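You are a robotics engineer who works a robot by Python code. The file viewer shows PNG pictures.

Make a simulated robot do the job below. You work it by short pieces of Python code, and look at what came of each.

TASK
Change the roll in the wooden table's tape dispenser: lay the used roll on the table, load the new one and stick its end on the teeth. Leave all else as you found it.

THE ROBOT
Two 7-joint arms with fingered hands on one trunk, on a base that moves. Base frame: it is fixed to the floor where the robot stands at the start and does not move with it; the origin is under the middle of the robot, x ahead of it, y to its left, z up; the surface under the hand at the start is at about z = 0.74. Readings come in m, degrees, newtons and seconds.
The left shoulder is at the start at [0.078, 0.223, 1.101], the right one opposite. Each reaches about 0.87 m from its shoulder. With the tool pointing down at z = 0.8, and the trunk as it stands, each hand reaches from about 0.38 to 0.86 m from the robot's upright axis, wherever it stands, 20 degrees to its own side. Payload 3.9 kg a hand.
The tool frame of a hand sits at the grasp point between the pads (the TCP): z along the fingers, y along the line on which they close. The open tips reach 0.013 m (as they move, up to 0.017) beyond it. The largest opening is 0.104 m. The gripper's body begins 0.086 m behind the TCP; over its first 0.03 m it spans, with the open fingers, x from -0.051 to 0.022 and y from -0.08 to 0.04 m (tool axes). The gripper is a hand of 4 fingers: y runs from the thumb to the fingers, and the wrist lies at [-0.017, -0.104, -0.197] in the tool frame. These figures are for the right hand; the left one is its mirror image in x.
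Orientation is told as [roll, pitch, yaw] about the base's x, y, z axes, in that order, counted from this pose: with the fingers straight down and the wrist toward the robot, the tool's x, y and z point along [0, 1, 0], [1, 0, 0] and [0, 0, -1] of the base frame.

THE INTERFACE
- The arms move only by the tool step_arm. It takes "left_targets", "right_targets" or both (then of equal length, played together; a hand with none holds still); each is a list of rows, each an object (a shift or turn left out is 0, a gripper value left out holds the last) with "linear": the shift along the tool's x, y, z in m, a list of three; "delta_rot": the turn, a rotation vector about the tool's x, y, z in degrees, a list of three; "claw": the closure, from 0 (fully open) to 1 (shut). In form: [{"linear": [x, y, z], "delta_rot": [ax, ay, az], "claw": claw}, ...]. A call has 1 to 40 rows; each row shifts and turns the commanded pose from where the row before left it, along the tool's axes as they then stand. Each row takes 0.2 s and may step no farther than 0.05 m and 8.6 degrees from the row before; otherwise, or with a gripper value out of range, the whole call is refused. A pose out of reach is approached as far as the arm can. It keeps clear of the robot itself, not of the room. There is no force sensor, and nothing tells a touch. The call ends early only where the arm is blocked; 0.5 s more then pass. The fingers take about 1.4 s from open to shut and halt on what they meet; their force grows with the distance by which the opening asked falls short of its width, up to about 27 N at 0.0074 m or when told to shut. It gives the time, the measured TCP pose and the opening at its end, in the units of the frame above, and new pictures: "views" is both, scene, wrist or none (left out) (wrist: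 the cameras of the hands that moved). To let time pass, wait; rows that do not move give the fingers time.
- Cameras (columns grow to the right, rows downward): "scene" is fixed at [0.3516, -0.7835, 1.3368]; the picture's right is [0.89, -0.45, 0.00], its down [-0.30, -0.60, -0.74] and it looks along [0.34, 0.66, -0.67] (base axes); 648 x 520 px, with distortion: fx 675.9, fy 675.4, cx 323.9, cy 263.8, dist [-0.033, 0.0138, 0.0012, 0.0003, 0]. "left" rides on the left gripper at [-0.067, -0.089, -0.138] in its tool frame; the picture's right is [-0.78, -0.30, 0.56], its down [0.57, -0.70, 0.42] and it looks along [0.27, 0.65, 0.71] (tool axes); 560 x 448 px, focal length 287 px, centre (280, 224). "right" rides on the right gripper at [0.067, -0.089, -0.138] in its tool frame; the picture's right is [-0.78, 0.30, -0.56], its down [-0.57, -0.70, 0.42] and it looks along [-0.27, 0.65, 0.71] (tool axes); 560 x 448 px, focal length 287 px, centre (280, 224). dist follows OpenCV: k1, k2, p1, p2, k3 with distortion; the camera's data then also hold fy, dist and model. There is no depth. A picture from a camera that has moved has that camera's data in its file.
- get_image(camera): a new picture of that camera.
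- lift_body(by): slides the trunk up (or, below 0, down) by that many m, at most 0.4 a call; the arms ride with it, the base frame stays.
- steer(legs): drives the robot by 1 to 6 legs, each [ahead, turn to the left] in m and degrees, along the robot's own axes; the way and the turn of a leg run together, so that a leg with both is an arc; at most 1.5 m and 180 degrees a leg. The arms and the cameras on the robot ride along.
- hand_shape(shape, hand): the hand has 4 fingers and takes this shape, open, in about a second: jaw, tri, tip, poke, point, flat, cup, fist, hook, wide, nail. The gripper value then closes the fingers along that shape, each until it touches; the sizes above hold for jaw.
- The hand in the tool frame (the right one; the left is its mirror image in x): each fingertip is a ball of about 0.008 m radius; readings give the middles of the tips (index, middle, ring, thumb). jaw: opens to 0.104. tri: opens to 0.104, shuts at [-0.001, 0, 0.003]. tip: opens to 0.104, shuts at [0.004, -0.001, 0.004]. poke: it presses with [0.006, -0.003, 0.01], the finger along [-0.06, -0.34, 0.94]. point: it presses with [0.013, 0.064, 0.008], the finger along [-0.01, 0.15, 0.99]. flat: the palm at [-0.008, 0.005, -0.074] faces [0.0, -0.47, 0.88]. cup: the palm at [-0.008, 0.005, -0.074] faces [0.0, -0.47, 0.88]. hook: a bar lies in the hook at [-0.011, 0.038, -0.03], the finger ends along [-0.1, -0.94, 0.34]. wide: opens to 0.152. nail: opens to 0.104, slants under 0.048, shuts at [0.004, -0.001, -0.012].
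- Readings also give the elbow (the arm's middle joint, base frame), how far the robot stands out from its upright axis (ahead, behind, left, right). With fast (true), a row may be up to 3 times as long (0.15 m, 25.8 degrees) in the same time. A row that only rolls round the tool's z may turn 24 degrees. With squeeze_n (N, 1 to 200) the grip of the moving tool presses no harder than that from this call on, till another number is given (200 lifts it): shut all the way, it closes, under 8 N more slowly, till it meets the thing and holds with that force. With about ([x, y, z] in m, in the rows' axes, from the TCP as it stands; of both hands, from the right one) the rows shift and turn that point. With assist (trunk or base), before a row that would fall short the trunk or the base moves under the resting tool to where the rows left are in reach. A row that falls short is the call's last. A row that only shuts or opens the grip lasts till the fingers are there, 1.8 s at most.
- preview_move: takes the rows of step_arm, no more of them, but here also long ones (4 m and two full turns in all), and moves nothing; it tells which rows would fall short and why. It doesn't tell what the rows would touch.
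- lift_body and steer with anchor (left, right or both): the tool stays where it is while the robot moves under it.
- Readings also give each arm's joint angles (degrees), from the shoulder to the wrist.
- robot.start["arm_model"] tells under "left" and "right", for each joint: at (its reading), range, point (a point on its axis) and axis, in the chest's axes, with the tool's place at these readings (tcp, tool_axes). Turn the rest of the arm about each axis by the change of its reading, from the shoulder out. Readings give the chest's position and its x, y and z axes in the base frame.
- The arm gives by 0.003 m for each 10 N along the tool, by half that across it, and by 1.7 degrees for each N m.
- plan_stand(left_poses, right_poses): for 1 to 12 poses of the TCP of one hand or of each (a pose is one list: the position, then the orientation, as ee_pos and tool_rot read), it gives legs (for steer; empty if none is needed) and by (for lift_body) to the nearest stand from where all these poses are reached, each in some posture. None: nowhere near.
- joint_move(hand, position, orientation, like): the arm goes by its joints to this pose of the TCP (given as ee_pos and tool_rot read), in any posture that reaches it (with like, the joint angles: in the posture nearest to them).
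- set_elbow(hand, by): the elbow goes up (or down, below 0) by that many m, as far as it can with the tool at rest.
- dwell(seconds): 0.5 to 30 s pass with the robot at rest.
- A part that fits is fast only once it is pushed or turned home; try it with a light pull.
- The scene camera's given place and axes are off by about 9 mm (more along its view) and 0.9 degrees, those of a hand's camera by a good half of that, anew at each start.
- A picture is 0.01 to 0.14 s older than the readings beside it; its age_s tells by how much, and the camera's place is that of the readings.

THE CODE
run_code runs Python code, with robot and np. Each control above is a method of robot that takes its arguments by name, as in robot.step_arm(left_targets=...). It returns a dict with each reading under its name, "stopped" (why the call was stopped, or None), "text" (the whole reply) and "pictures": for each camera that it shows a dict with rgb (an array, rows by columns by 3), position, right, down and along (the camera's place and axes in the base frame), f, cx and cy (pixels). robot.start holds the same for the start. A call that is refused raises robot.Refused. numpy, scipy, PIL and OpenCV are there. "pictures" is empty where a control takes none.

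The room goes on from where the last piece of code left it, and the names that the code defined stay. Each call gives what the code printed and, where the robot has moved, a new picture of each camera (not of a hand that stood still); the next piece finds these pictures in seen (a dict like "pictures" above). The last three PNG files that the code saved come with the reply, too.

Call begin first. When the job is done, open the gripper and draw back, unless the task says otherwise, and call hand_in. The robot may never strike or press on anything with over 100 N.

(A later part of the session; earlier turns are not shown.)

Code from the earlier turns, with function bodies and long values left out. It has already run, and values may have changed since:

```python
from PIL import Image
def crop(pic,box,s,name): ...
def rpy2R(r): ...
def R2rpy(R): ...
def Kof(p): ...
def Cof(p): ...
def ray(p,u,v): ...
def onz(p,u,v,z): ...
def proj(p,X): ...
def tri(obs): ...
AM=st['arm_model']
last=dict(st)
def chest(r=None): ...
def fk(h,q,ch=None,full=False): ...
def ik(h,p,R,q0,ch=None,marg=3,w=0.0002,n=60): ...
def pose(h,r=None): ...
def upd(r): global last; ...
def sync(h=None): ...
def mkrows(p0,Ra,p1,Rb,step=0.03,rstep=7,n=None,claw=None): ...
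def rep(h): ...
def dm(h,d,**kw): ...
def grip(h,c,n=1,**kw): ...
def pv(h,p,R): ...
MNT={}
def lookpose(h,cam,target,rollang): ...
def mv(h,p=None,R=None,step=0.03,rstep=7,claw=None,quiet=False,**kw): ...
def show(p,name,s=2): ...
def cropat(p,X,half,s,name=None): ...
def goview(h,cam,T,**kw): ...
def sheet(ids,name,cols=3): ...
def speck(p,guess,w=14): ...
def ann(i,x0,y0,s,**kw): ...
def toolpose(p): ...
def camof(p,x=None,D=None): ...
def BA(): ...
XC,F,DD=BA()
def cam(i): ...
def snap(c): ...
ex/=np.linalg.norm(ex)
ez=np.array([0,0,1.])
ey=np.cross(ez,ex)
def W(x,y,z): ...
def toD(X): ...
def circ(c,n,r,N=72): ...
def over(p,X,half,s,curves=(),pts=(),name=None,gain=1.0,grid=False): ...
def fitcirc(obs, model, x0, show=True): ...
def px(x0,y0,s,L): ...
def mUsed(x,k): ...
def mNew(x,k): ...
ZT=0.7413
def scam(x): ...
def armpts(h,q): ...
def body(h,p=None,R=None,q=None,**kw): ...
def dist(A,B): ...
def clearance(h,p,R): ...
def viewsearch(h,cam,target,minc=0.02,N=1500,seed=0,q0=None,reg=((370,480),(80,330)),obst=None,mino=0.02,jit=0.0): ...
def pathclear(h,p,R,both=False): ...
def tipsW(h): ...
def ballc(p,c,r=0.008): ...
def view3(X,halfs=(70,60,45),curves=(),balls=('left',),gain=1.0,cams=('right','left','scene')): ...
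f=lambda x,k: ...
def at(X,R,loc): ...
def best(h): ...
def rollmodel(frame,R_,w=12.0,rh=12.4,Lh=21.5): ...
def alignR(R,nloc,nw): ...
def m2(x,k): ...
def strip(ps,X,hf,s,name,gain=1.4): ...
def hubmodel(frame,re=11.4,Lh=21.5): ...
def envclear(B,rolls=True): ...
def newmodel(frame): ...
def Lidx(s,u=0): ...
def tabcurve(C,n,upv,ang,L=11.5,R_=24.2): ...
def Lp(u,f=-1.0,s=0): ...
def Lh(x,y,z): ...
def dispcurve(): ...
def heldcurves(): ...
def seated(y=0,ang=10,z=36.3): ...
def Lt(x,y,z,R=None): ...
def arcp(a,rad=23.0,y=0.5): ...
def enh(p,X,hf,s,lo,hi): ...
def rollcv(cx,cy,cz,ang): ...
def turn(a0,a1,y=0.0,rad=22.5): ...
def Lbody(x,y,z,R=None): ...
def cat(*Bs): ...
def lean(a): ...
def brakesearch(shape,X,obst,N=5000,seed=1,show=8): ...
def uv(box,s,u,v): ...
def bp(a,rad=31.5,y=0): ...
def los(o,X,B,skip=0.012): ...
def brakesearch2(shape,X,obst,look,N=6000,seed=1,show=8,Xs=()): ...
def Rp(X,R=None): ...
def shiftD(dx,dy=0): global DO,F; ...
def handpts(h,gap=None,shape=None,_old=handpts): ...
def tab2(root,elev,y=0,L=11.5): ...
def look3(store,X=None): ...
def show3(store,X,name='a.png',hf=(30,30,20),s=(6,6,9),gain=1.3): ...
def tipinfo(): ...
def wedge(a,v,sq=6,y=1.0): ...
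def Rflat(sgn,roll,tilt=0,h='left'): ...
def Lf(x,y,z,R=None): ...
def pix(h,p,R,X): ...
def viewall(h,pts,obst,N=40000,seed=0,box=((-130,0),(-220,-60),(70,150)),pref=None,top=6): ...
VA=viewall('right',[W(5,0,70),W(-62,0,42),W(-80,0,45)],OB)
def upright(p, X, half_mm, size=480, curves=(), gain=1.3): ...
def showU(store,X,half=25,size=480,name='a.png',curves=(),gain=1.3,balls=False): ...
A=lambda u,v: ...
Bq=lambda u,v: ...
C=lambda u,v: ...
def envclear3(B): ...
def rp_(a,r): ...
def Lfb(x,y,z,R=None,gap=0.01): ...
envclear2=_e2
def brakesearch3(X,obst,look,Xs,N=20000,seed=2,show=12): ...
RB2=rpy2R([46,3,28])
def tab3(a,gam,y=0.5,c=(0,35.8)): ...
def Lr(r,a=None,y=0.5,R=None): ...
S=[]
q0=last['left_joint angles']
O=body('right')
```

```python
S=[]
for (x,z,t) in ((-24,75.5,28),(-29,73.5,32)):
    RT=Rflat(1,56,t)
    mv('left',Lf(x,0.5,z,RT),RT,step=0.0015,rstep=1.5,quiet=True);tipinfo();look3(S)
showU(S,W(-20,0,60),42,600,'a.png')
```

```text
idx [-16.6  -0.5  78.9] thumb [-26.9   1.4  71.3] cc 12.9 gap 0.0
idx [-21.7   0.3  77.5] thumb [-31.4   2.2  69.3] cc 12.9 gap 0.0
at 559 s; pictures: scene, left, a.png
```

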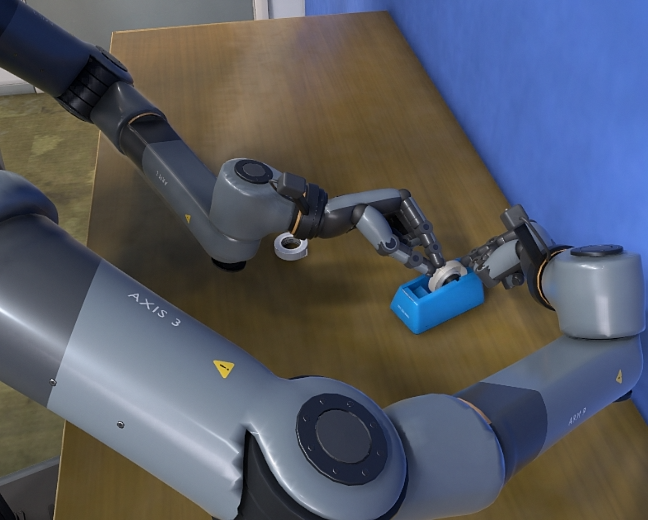

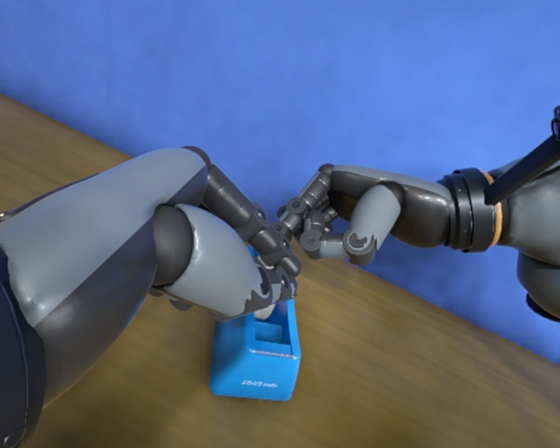

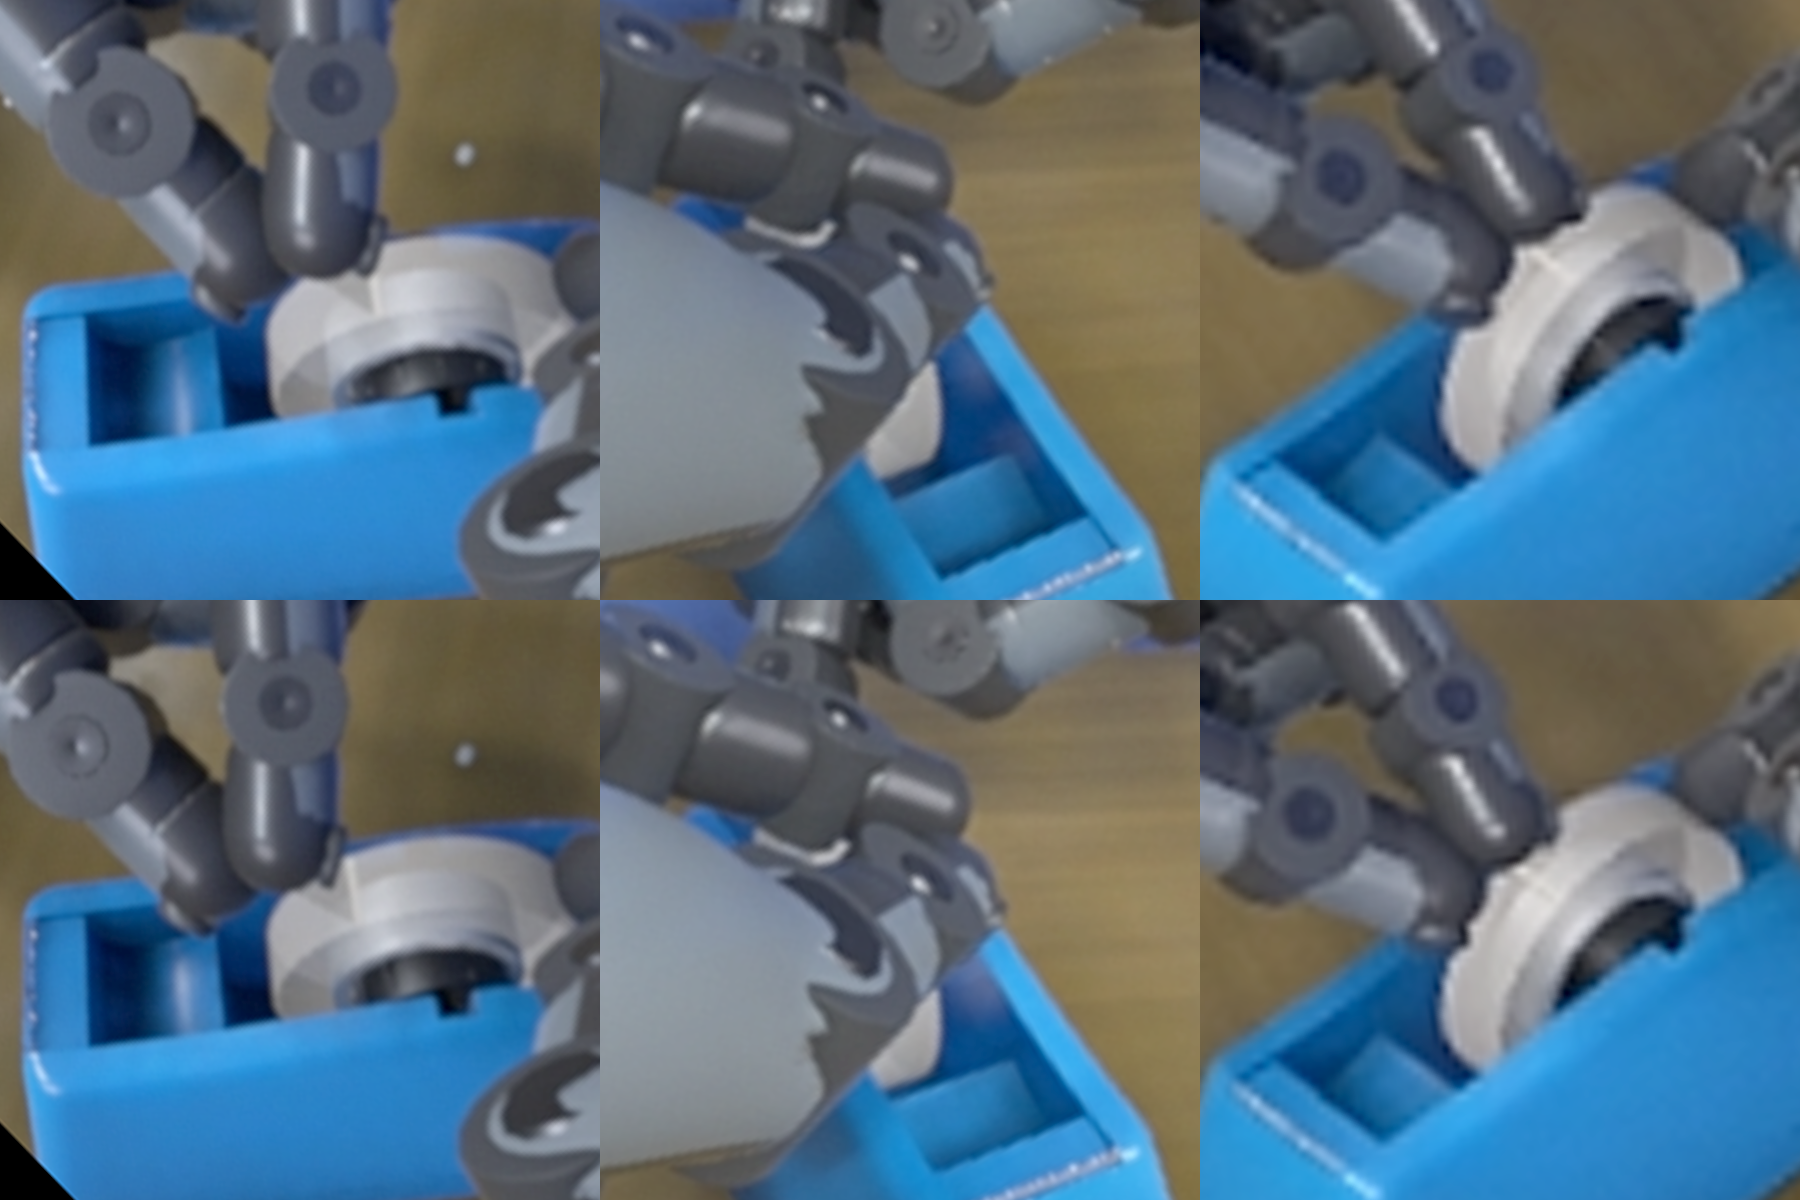

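```python
S=[]
for (x,z,t) in ((-35,71,36),(-42,68,38)):
    RT=Rflat(1,56,t)
    mv('left',Lf(x,0.0,z,RT),RT,step=0.0015,rstep=1.5,quiet=True);tipinfo();look3(S)
showU(S,W(-22,0,58),42,600,'a.png')
```

```text
idx [-27.5  -1.1  75.4] thumb [-36.6   0.9  66.5] cc 12.9 gap 0.0
idx [-37.1  -2.   73.1] thumb [-45.9  -0.   63.8] cc 12.9 gap 0.0
at 562 s; pictures: scene, left, a.png
```

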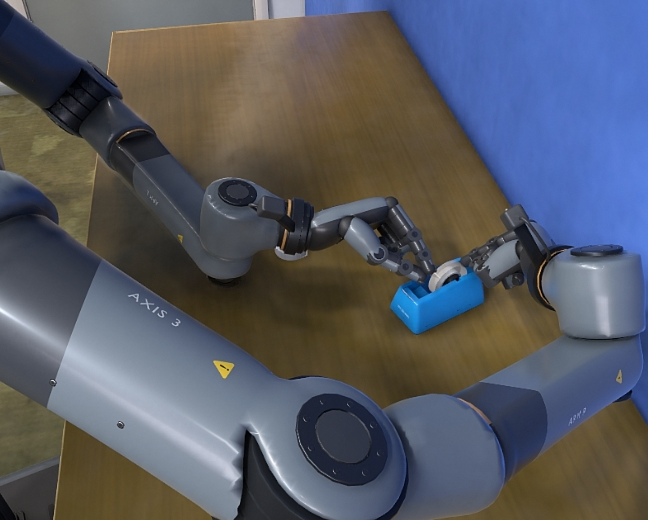

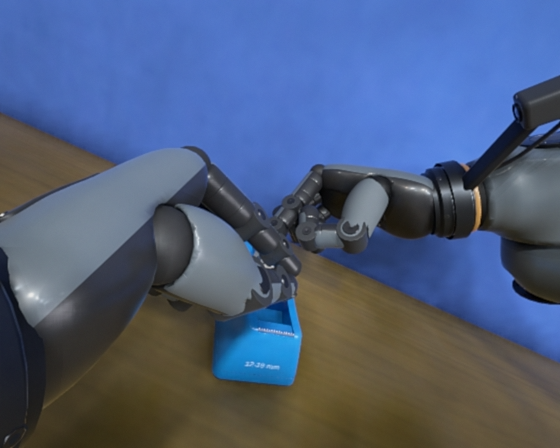

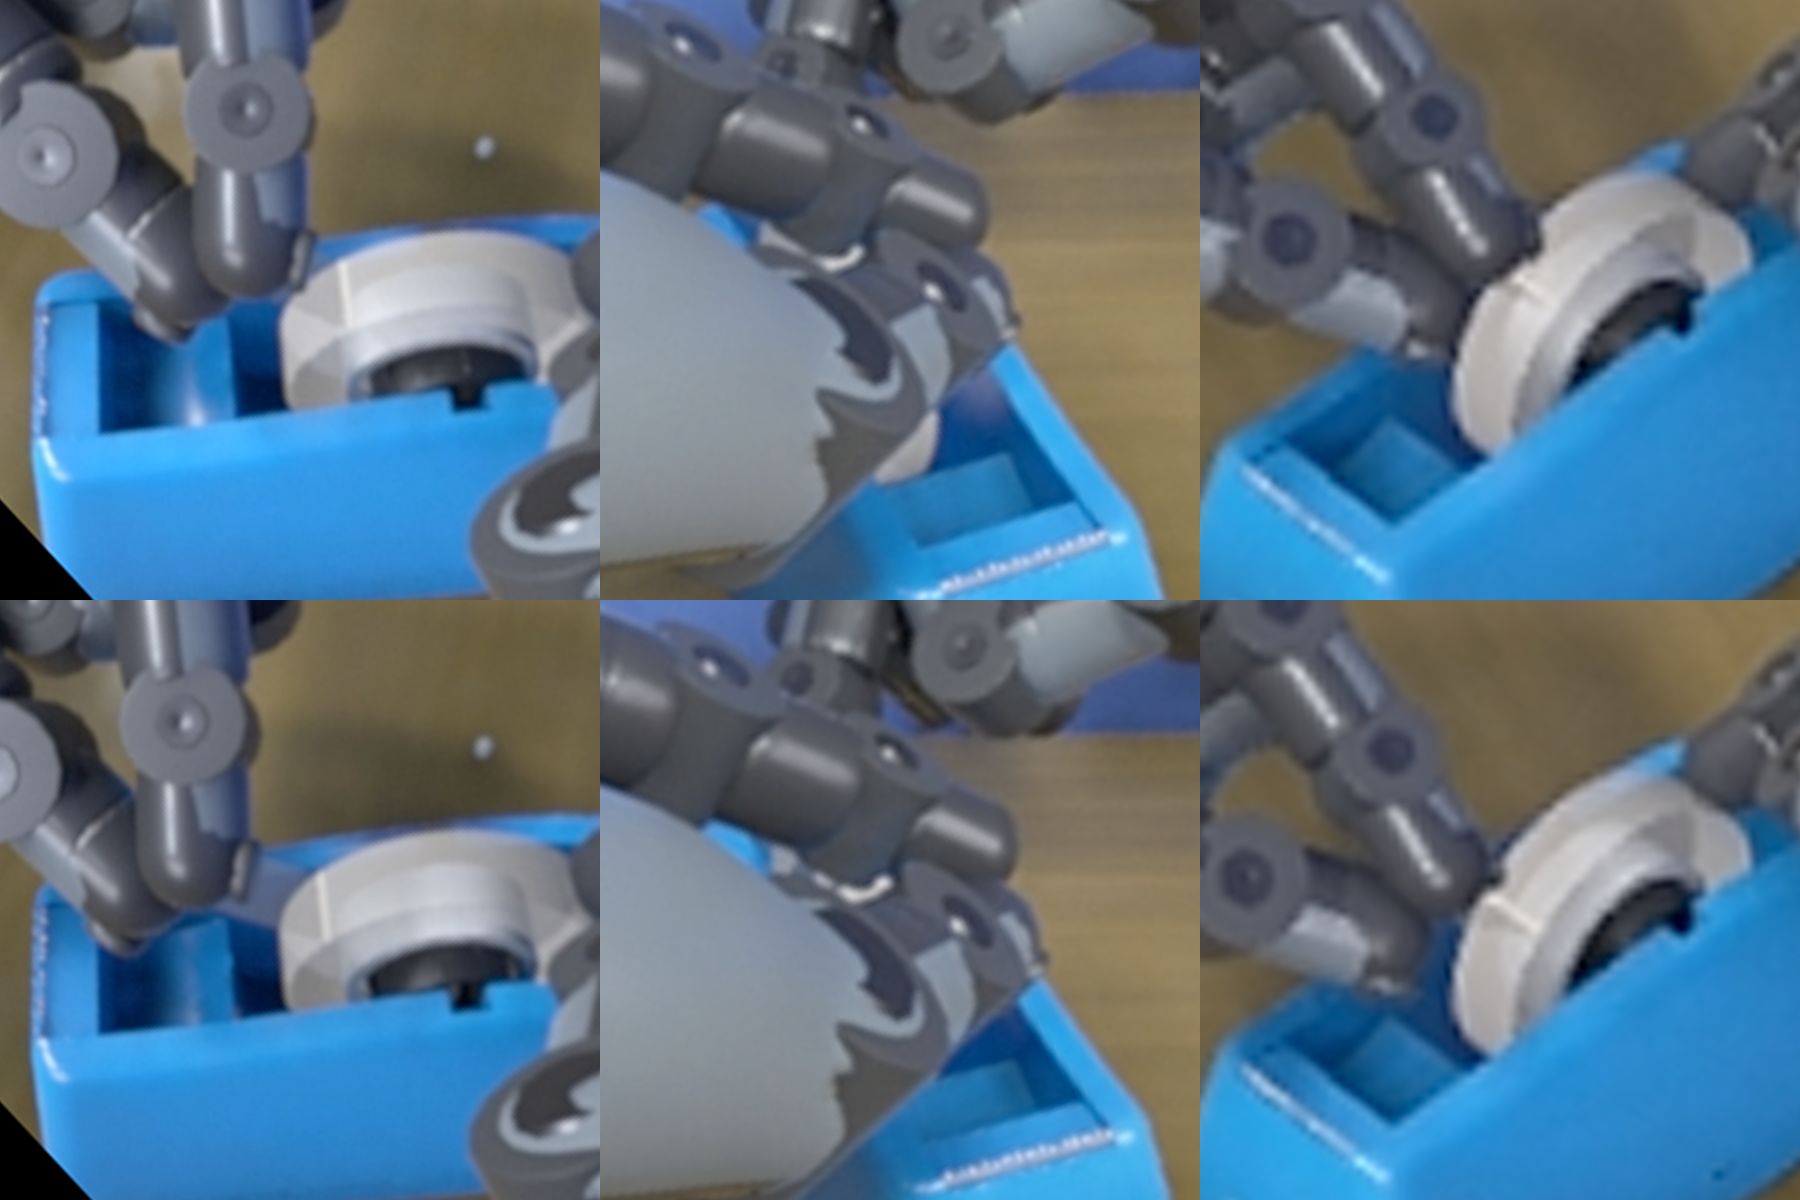

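```python
S=[]
for (x,z,t) in ((-52,64.5,40),(-63,61,40)):
    RT=Rflat(1,56,t)
    mv('left',Lf(x,0.5,z,RT),RT,step=0.0015,rstep=1.5,quiet=True);tipinfo();look3(S)
showU(S,W(-32,0,52),45,600,'a.png')
```

```text
idx [-45.8   0.5  69. ] thumb [-54.5   2.8  60.6] cc 12.3 gap 0.0
idx [-57.1  -0.4  66.1] thumb [-65.8   1.9  57.7] cc 12.3 gap 0.0
at 566 s; pictures: scene, left, a.png
```

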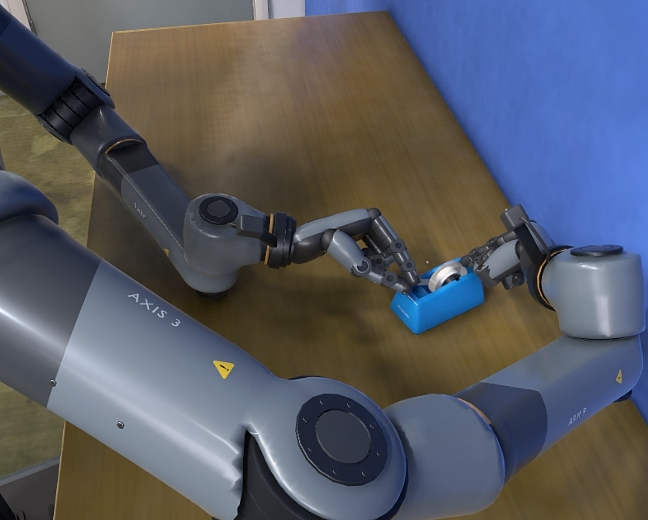

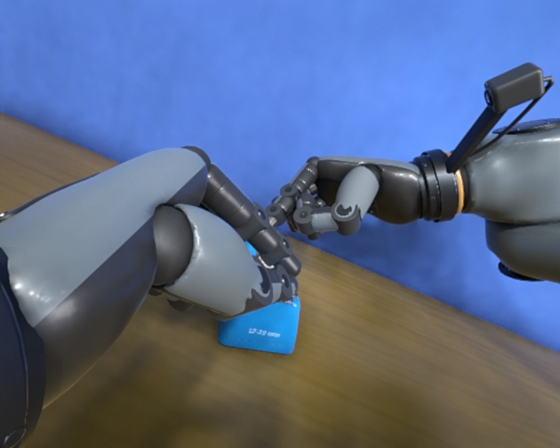

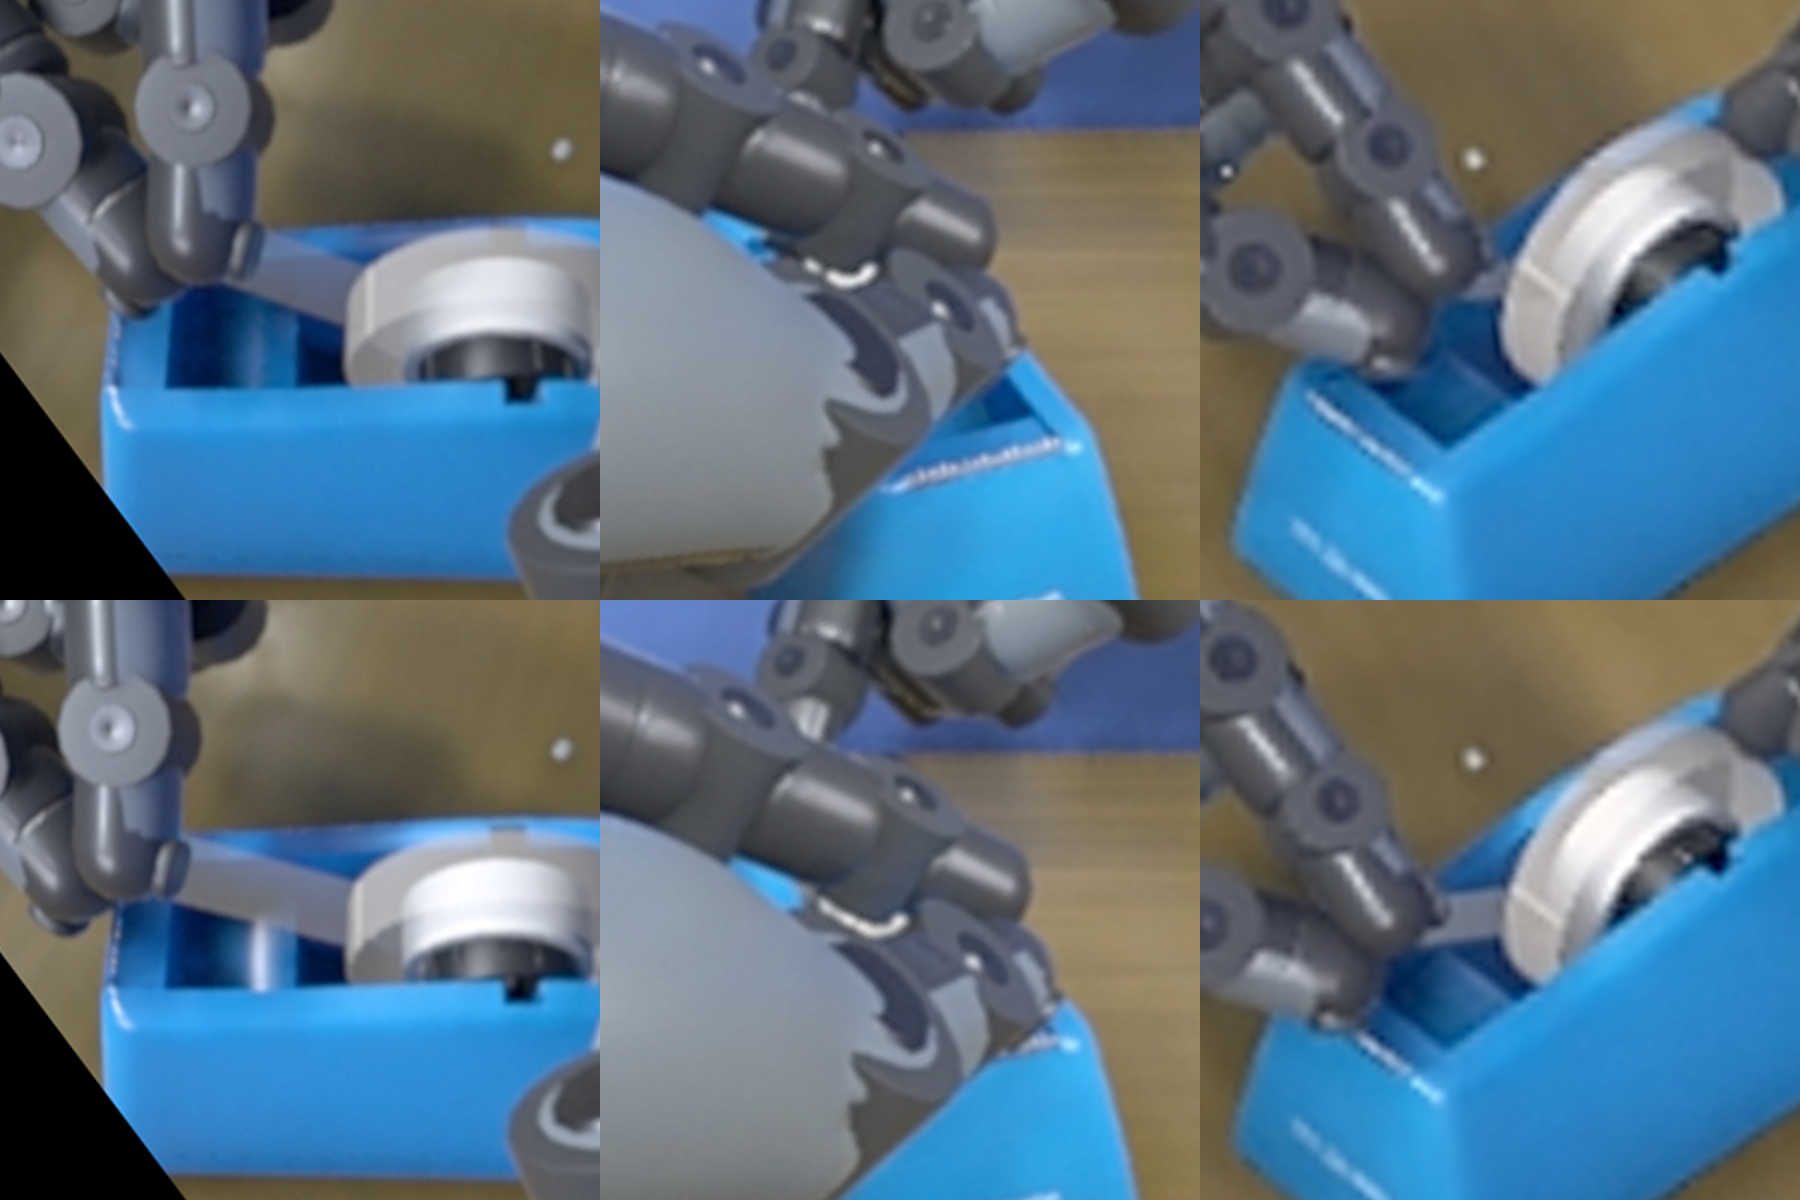

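```python
S=[]
mv('right',Rp(W(28,-0.5,58),RB2),RB2,step=0.001,quiet=True);look3(S)
mv('right',Rp(W(26,-10,80),RB2),RB2,step=0.004,quiet=True);look3(S)
showU(S,W(-32,0,52),45,600,'a.png')
print(pathclear('right',(0.72,-0.43,0.88),RB2,True))
print(VA[0])
```

```text
(np.float64(0.0105), np.float64(0.0608))
(array([ 0.7964, -0.4033,  0.8403]), array([[-0.7253, -0.0454,  0.6869],
       [ 0.4657,  0.7026,  0.5381],
       [-0.5071,  0.7102, -0.4884]]))
at 569 s; pictures: scene, right, a.png
```

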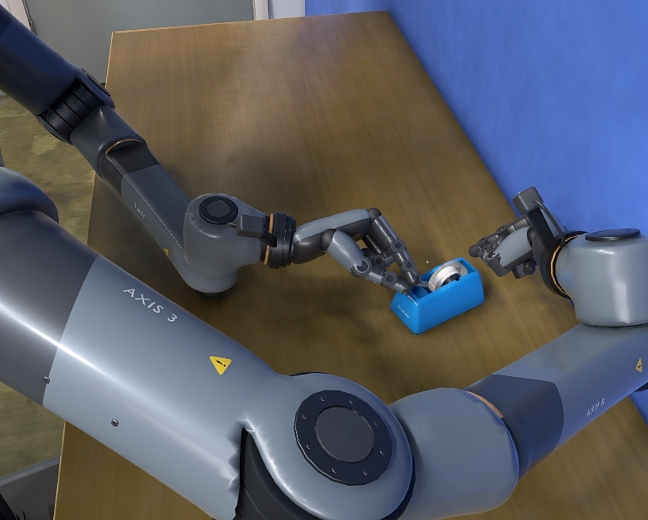

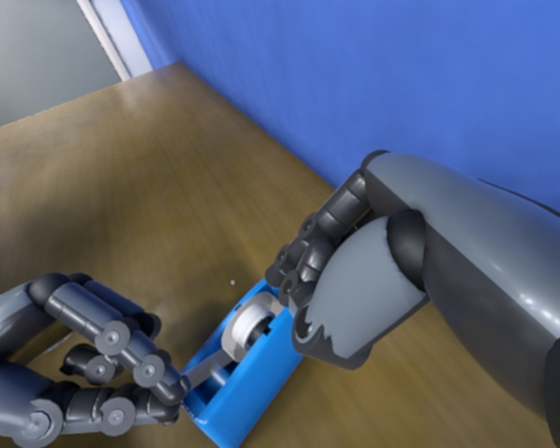

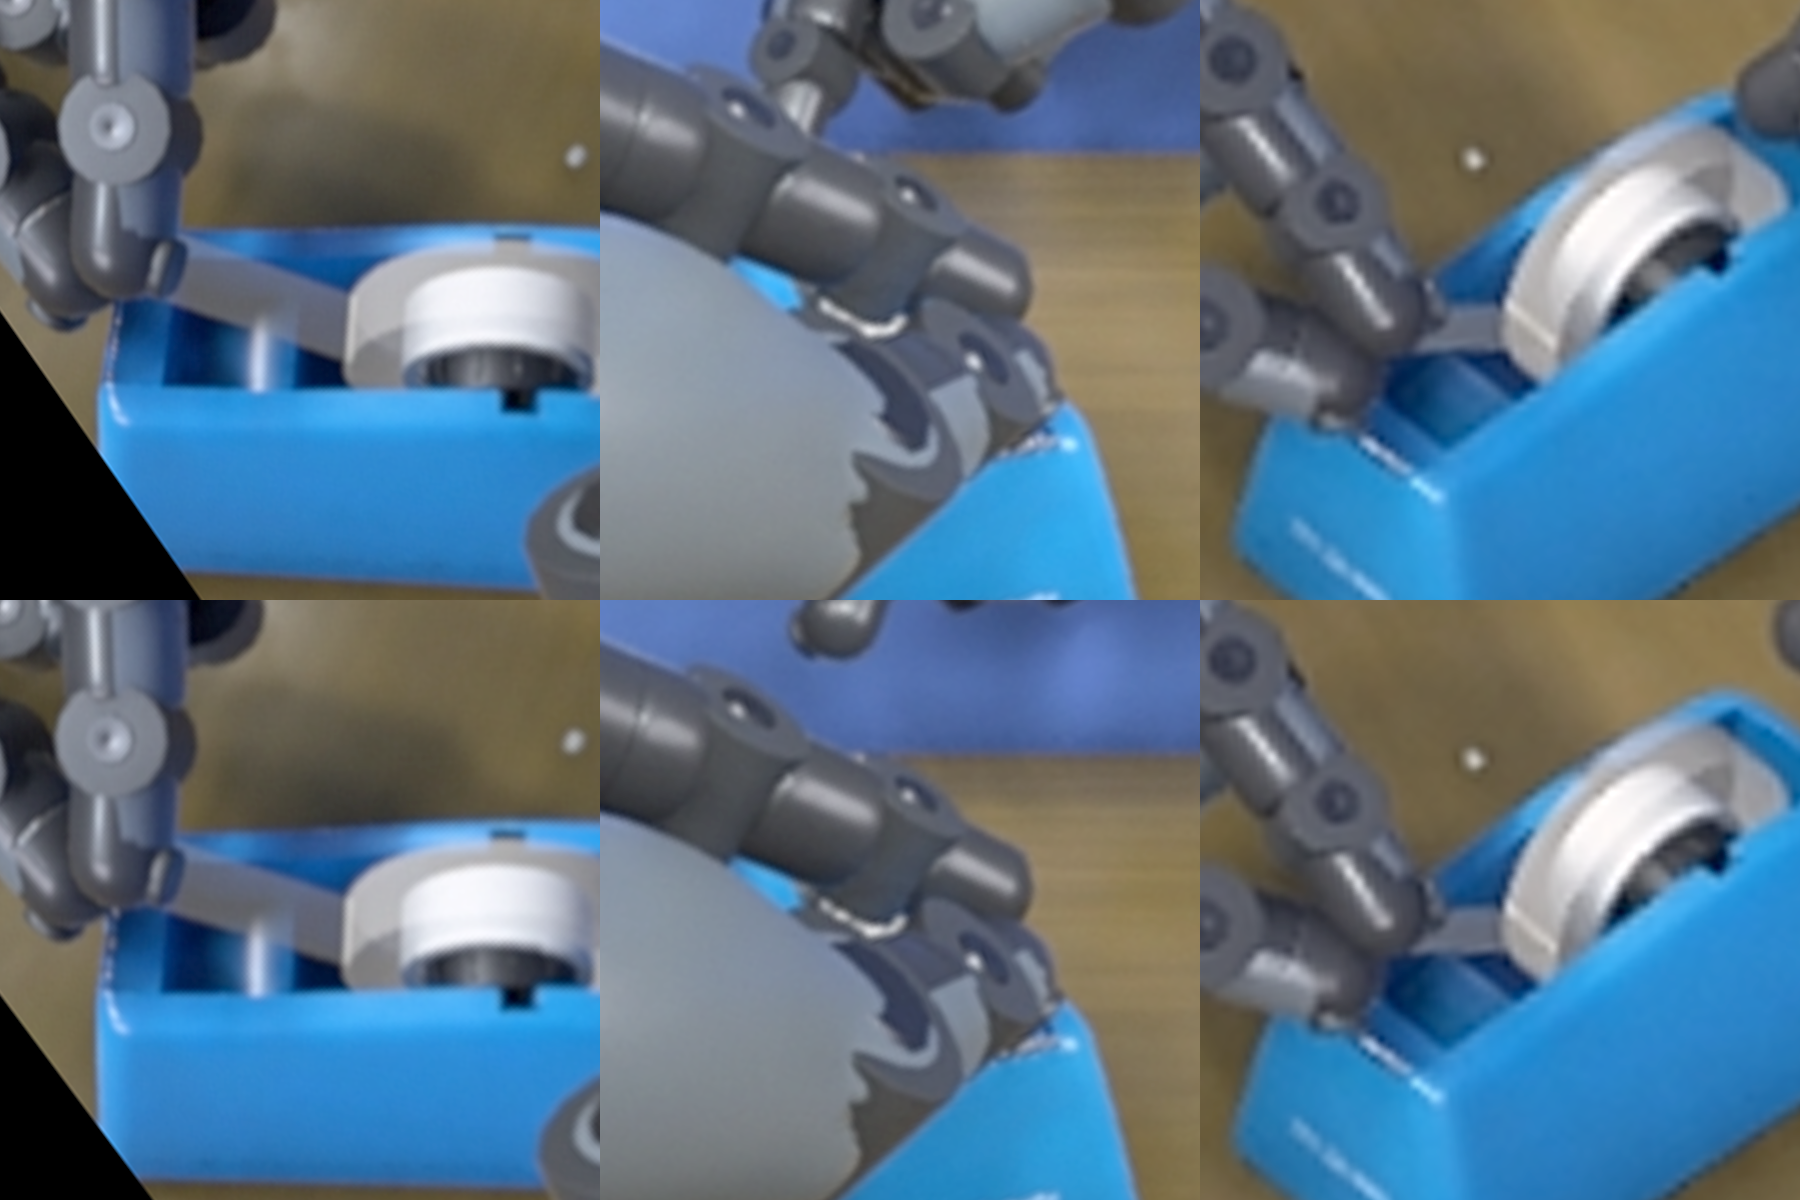

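```python
p,R=VA[0];print('cam',toD(p+R@MNT['right'][0]),[pix('right',p,R,W(*X)) for X in((-62,0,45),(0,0,48),(-85,0,45))])
mv('right',(0.72,-0.43,0.88),RB2,step=0.015)
print(pathclear('right',(0.74,-0.46,0.89),R,True))
pv=p-0.03*ex
print(envclear(body('right',pv,R)),dist(body('right',pv,R),body('left')),toD(pv+R@MNT['right'][0]))
```

```text
cam [ -95.7 -164.8   70.6] [array([64., 78.]), array([138., 186.]), array([24., 15.])]
right pos [ 0.7207 -0.4297  0.8771] rot [46.2, 3.1, 28.0] gap 0.0 err mm [ 0.7  0.3 -2.9] deg [ 0.1  0.2 -0. ] q [33.4, 76.1, -46.3, 79.9, -39.6, 60.6, 154.4] t 570.9
(np.float64(0.06), np.float64(0.0996))
0.04390306359837944 0.08095434735610774 [-125.7 -164.8   70.6]
at 571 s; pictures: scene, right
```

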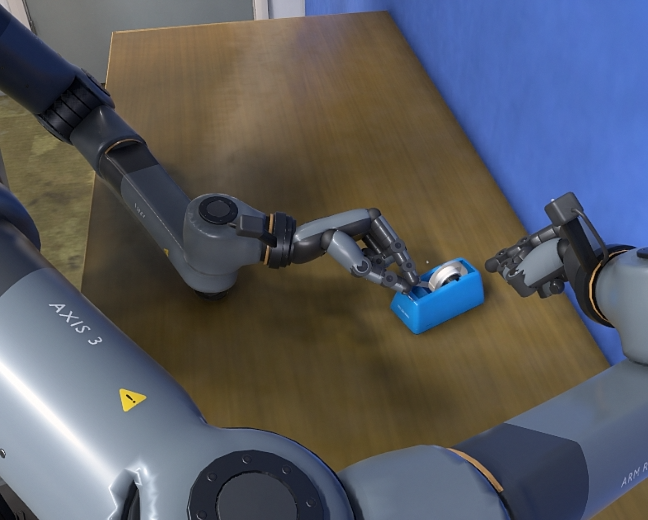

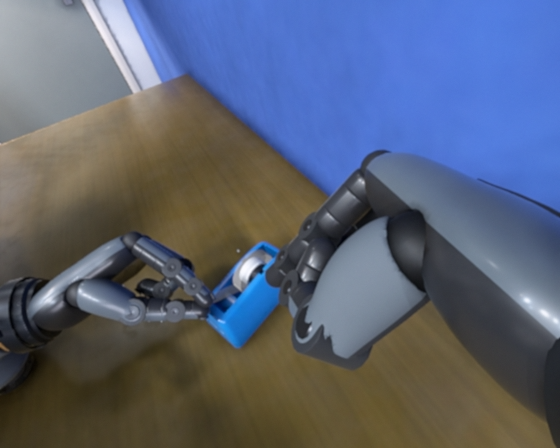

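```python
VB=viewall('right',[W(-88,0,45),W(-30,0,48),W(-70,0,62)],body('left'),N=30000,box=((-110,-50),(-170,-60),(55,90)))
```

```text
232 [ 0.758 -0.282  0.859] [-68. -36. 117.] [ 12.  42. -28.  88. -30.  49.  23.] [-91.9 -66.7  58.5] [[65.0, 61.0], [137.0, 301.0], [177.0, 159.0]]
227 [ 0.759 -0.276  0.855] [-66. -33. 121.] [ 17.  45. -32.  85. -30.  53.  24.] [-79.5 -75.1  63.5] [[67.0, 25.0], [133.0, 275.0], [172.0, 126.0]]
219 [ 0.747 -0.271  0.857] [-69. -32. 134.] [ 23.  44. -36.  77. -28.  67.  21.] [-59.8 -85.9  59.5] [[103.0, 22.0], [137.0, 256.0], [183.0, 111.0]]
211 [ 0.723 -0.267  0.858] [-60. -49. 145.] [ 33.  42. -47.  63. -18.  85.  33.] [-56.9 -88.9  56.9] [[54.0, 149.0], [153.0, 347.0], [150.0, 195.0]]
211 [ 0.739 -0.271  0.851] [-63. -40. 136.] [ 27.  44. -40.  72. -24.  72.  28.] [-63.8 -88.   57. ] [[87.0, 87.0], [154.0, 298.0], [174.0, 153.0]]
198 [ 0.737 -0.278  0.856] [-53. -54. 124.] [ 22.  44. -38.  75. -19.  68.  38.] [-90.5 -82.   61.1] [[33.0, 206.0], [167.0, 376.0], [148.0, 239.0]]
at 571 s; pictures: none, as the robot has not moved
```

```python
p,R=VB[4]
wps=[((0.73,-0.45,0.90),VA[0][1]),(p-0.10*ey+0.03*ez,R),(p,R)]
for a,B in wps:
    c=pathclear('right',a,B,True);print(c)
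    if min(c)<0.015: print('tight');break
    if not mv('right',a,B,step=0.015,rstep=6): break
S=[];look3(S)
Image.fromarray(upright(S[0][0],W(-55,0,50),40,1000,[],1.3)).save('a.png')
```

```text
(np.float64(0.06), np.float64(0.0996))
right pos [ 0.7312 -0.4494  0.8976] rot [-46.0, -44.8, 93.4] gap 0.0 err mm [ 1.2  0.6 -2.4] deg [-0.5  0.  -0.2] q [-2.2, 50.1, -3.7, 91.2, -35.1, 56.2, 53.1] t 574.5
(np.float64(0.037), np.float64(0.0763))
right pos [ 0.7479 -0.3704  0.8798] rot [-62.6, -40.1, 135.2] gap 0.0 err mm [-0.  -0.1 -1.7] deg [-0.   0.2 -0.2] q [24.3, 42.4, -21.4, 62.9, -34.9, 88.3, 36.1] t 576.2
(np.float64(0.0188), np.float64(0.0235))
right pos [ 0.7387 -0.2689  0.8491] rot [-62.5, -40.0, 135.0] gap 0.0 err mm [-0.7  1.7 -2.4] deg [-0.1  0.2 -0.3] q [22.2, 33.8, -24.9, 69.1, -41.0, 77.7, 35.1] t 578.0
at 578 s; pictures: scene, right, a.png
```

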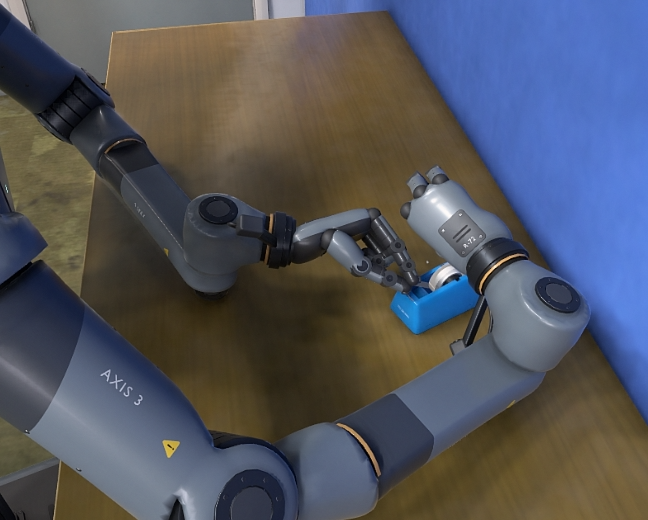

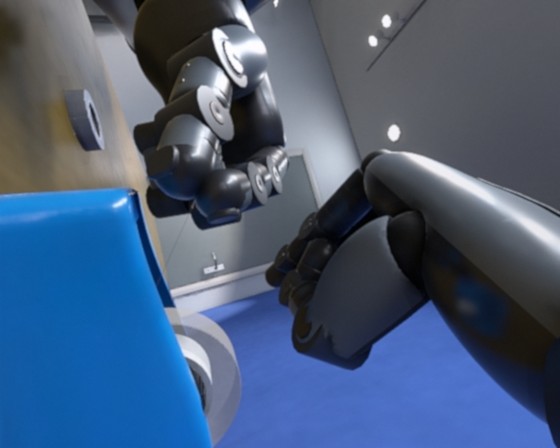

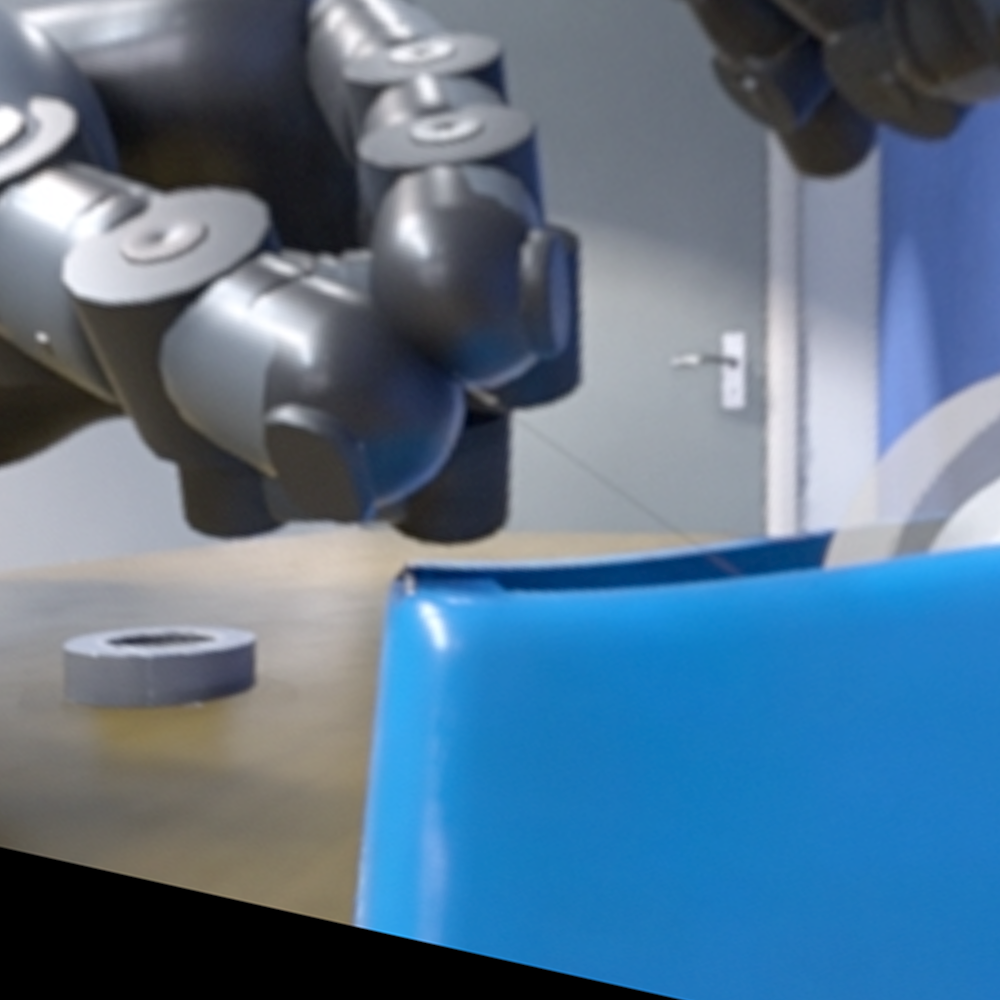

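```python
t=tipsW('left');print([toD(x) for x in t])
pc=S[0][0]
def onplane(pc,X0,half,size,u,v,y=0):
    pass
print({k:toD(v) for k,v in F.items()})
```

```text
[array([-57.2,  -0.4,  66.1]), array([-84.4,  55.6,  73.7]), array([-86.5,  70.9,  60.2]), array([-66.7,   1.9,  56.7])]
{'sLb': array([ 2.8, 15.6, 48.2]), 'sLf': array([-2.9, 15.6, 48. ]), 'sRb': array([  3.1, -15.7,  48.1]), 'sRf': array([ -2.9, -15.5,  48.3]), 'sp': array([24.5, 67. ,  1.3]), 'wBL': array([28.7, 11.8, 45.6]), 'wBR': array([ 28.7, -11.8,  46. ]), 'wFL': array([-53.9,  11.4,  43. ]), 'wFR': array([-53.8, -11.4,  42.8])}
at 578 s; pictures: none, as the robot has not moved
```

```python
def sideU(store,X=None,half=22,size=800,name='a.png',curves=(),gain=1.3,cols=2):
    X=W(-60,0,48) if X is None else X
    ims=[upright(r[0],X,half,size,list(curves),gain) for r in store]
    while len(ims)%cols: ims.append(np.zeros_like(ims[0]))
    Image.fromarray(np.vstack([np.hstack(ims[i:i+cols]) for i in range(0,len(ims),cols)])).save(name)
S=[]
for (x,z) in ((-68,57),(-71,52)):
    mv('left',Lf(x,0.0,z,RT),RT,step=0.001,quiet=True);tipinfo();look3(S)
sideU(S,half=28)
```

```text
idx [-59.7  -1.7  61.4] thumb [-69.5   1.9  52.7] cc 13.6 gap 0.0
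idx [-64.7  -0.9  55.9] thumb [-73.9   2.   47.1] cc 13.0 gap 0.0
at 582 s; pictures: scene, left, a.png
```

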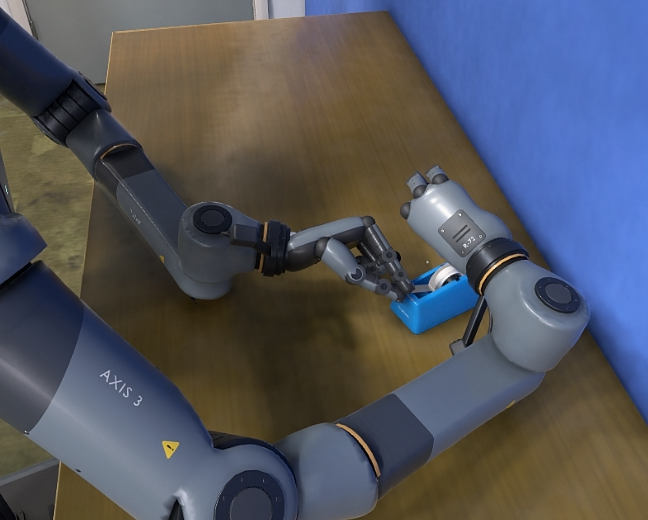

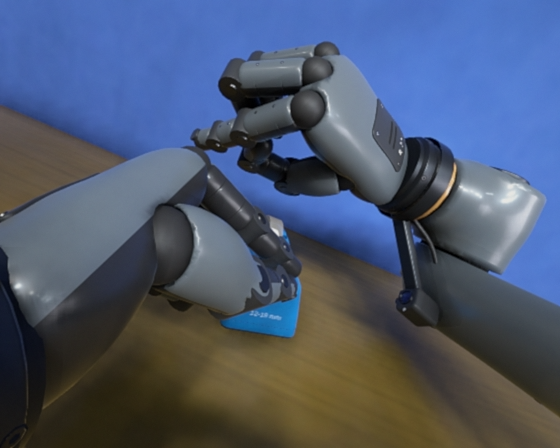

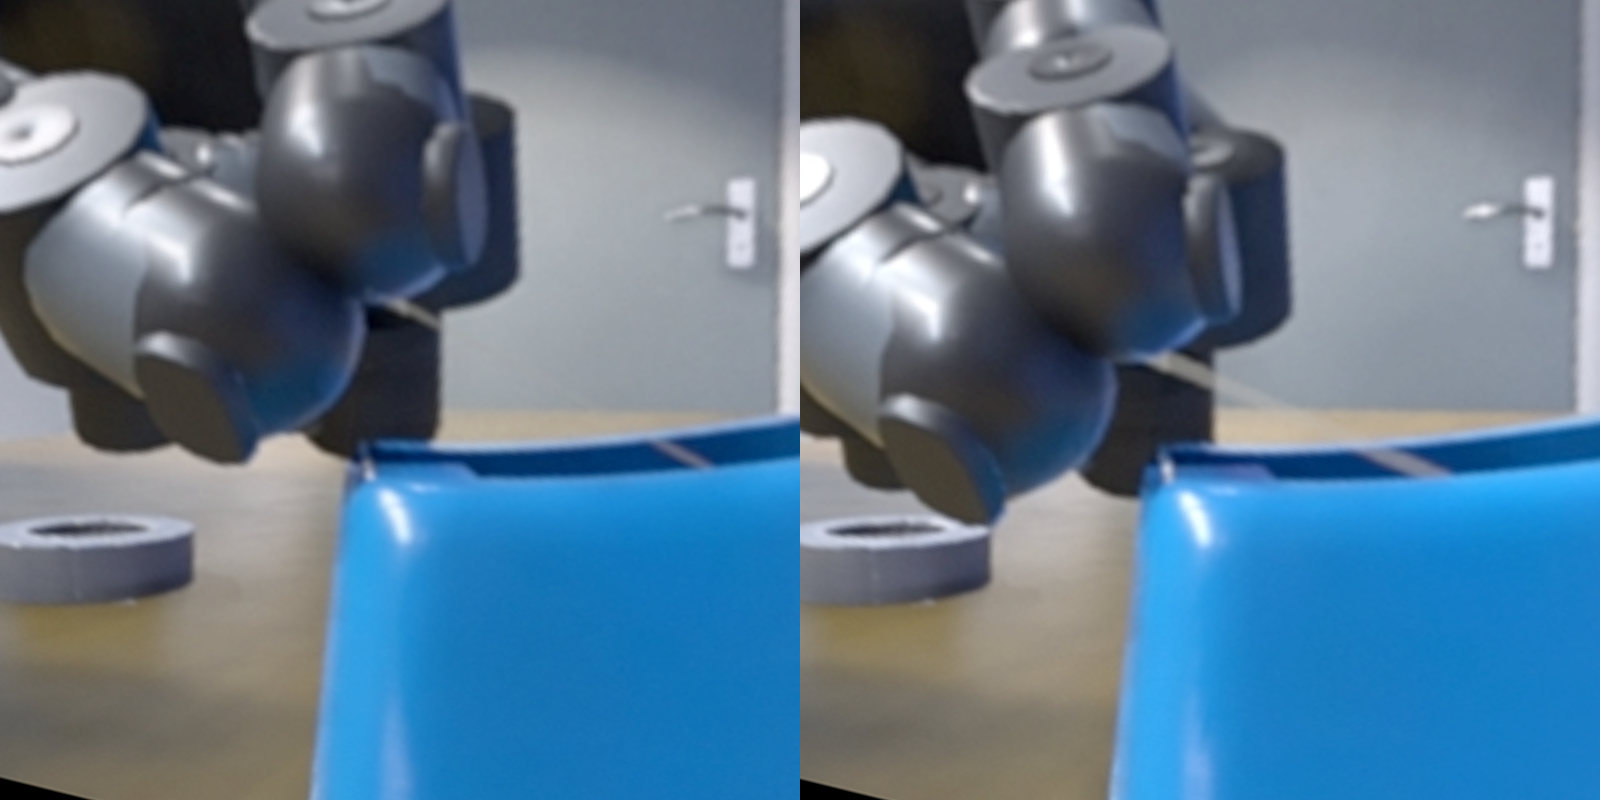

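```python
S=[]
for (x,z) in ((-72,48.5),(-72.5,45.5)):
    mv('left',Lf(x,0.0,z,RT),RT,step=0.0007,quiet=True);tipinfo();look3(S)
sideU(S,half=24)
showU(S,W(-45,0,45),40,500,'b.png')
```

```text
idx [-65.1  -2.8  58.7] thumb [-74.2   0.1  49.8] cc 13.0 gap 0.0
OFF [-0.0002  0.0005  0.012 ]
left pos [ 0.6665 -0.3383  0.7963] rot [-64.5, -16.0, 21.0] gap 0.0 err mm [0. 0. 0.] deg [0. 0. 0.] q [27.1, 23.1, -76.1, 95.7, -54.5, -50.8, 157.4] t 584.1
idx [-66.1  -2.1  61.5] thumb [-75.1   0.6  52.5] cc 13.0 gap 0.0
at 584 s; pictures: scene, left, a.png, b.png
```

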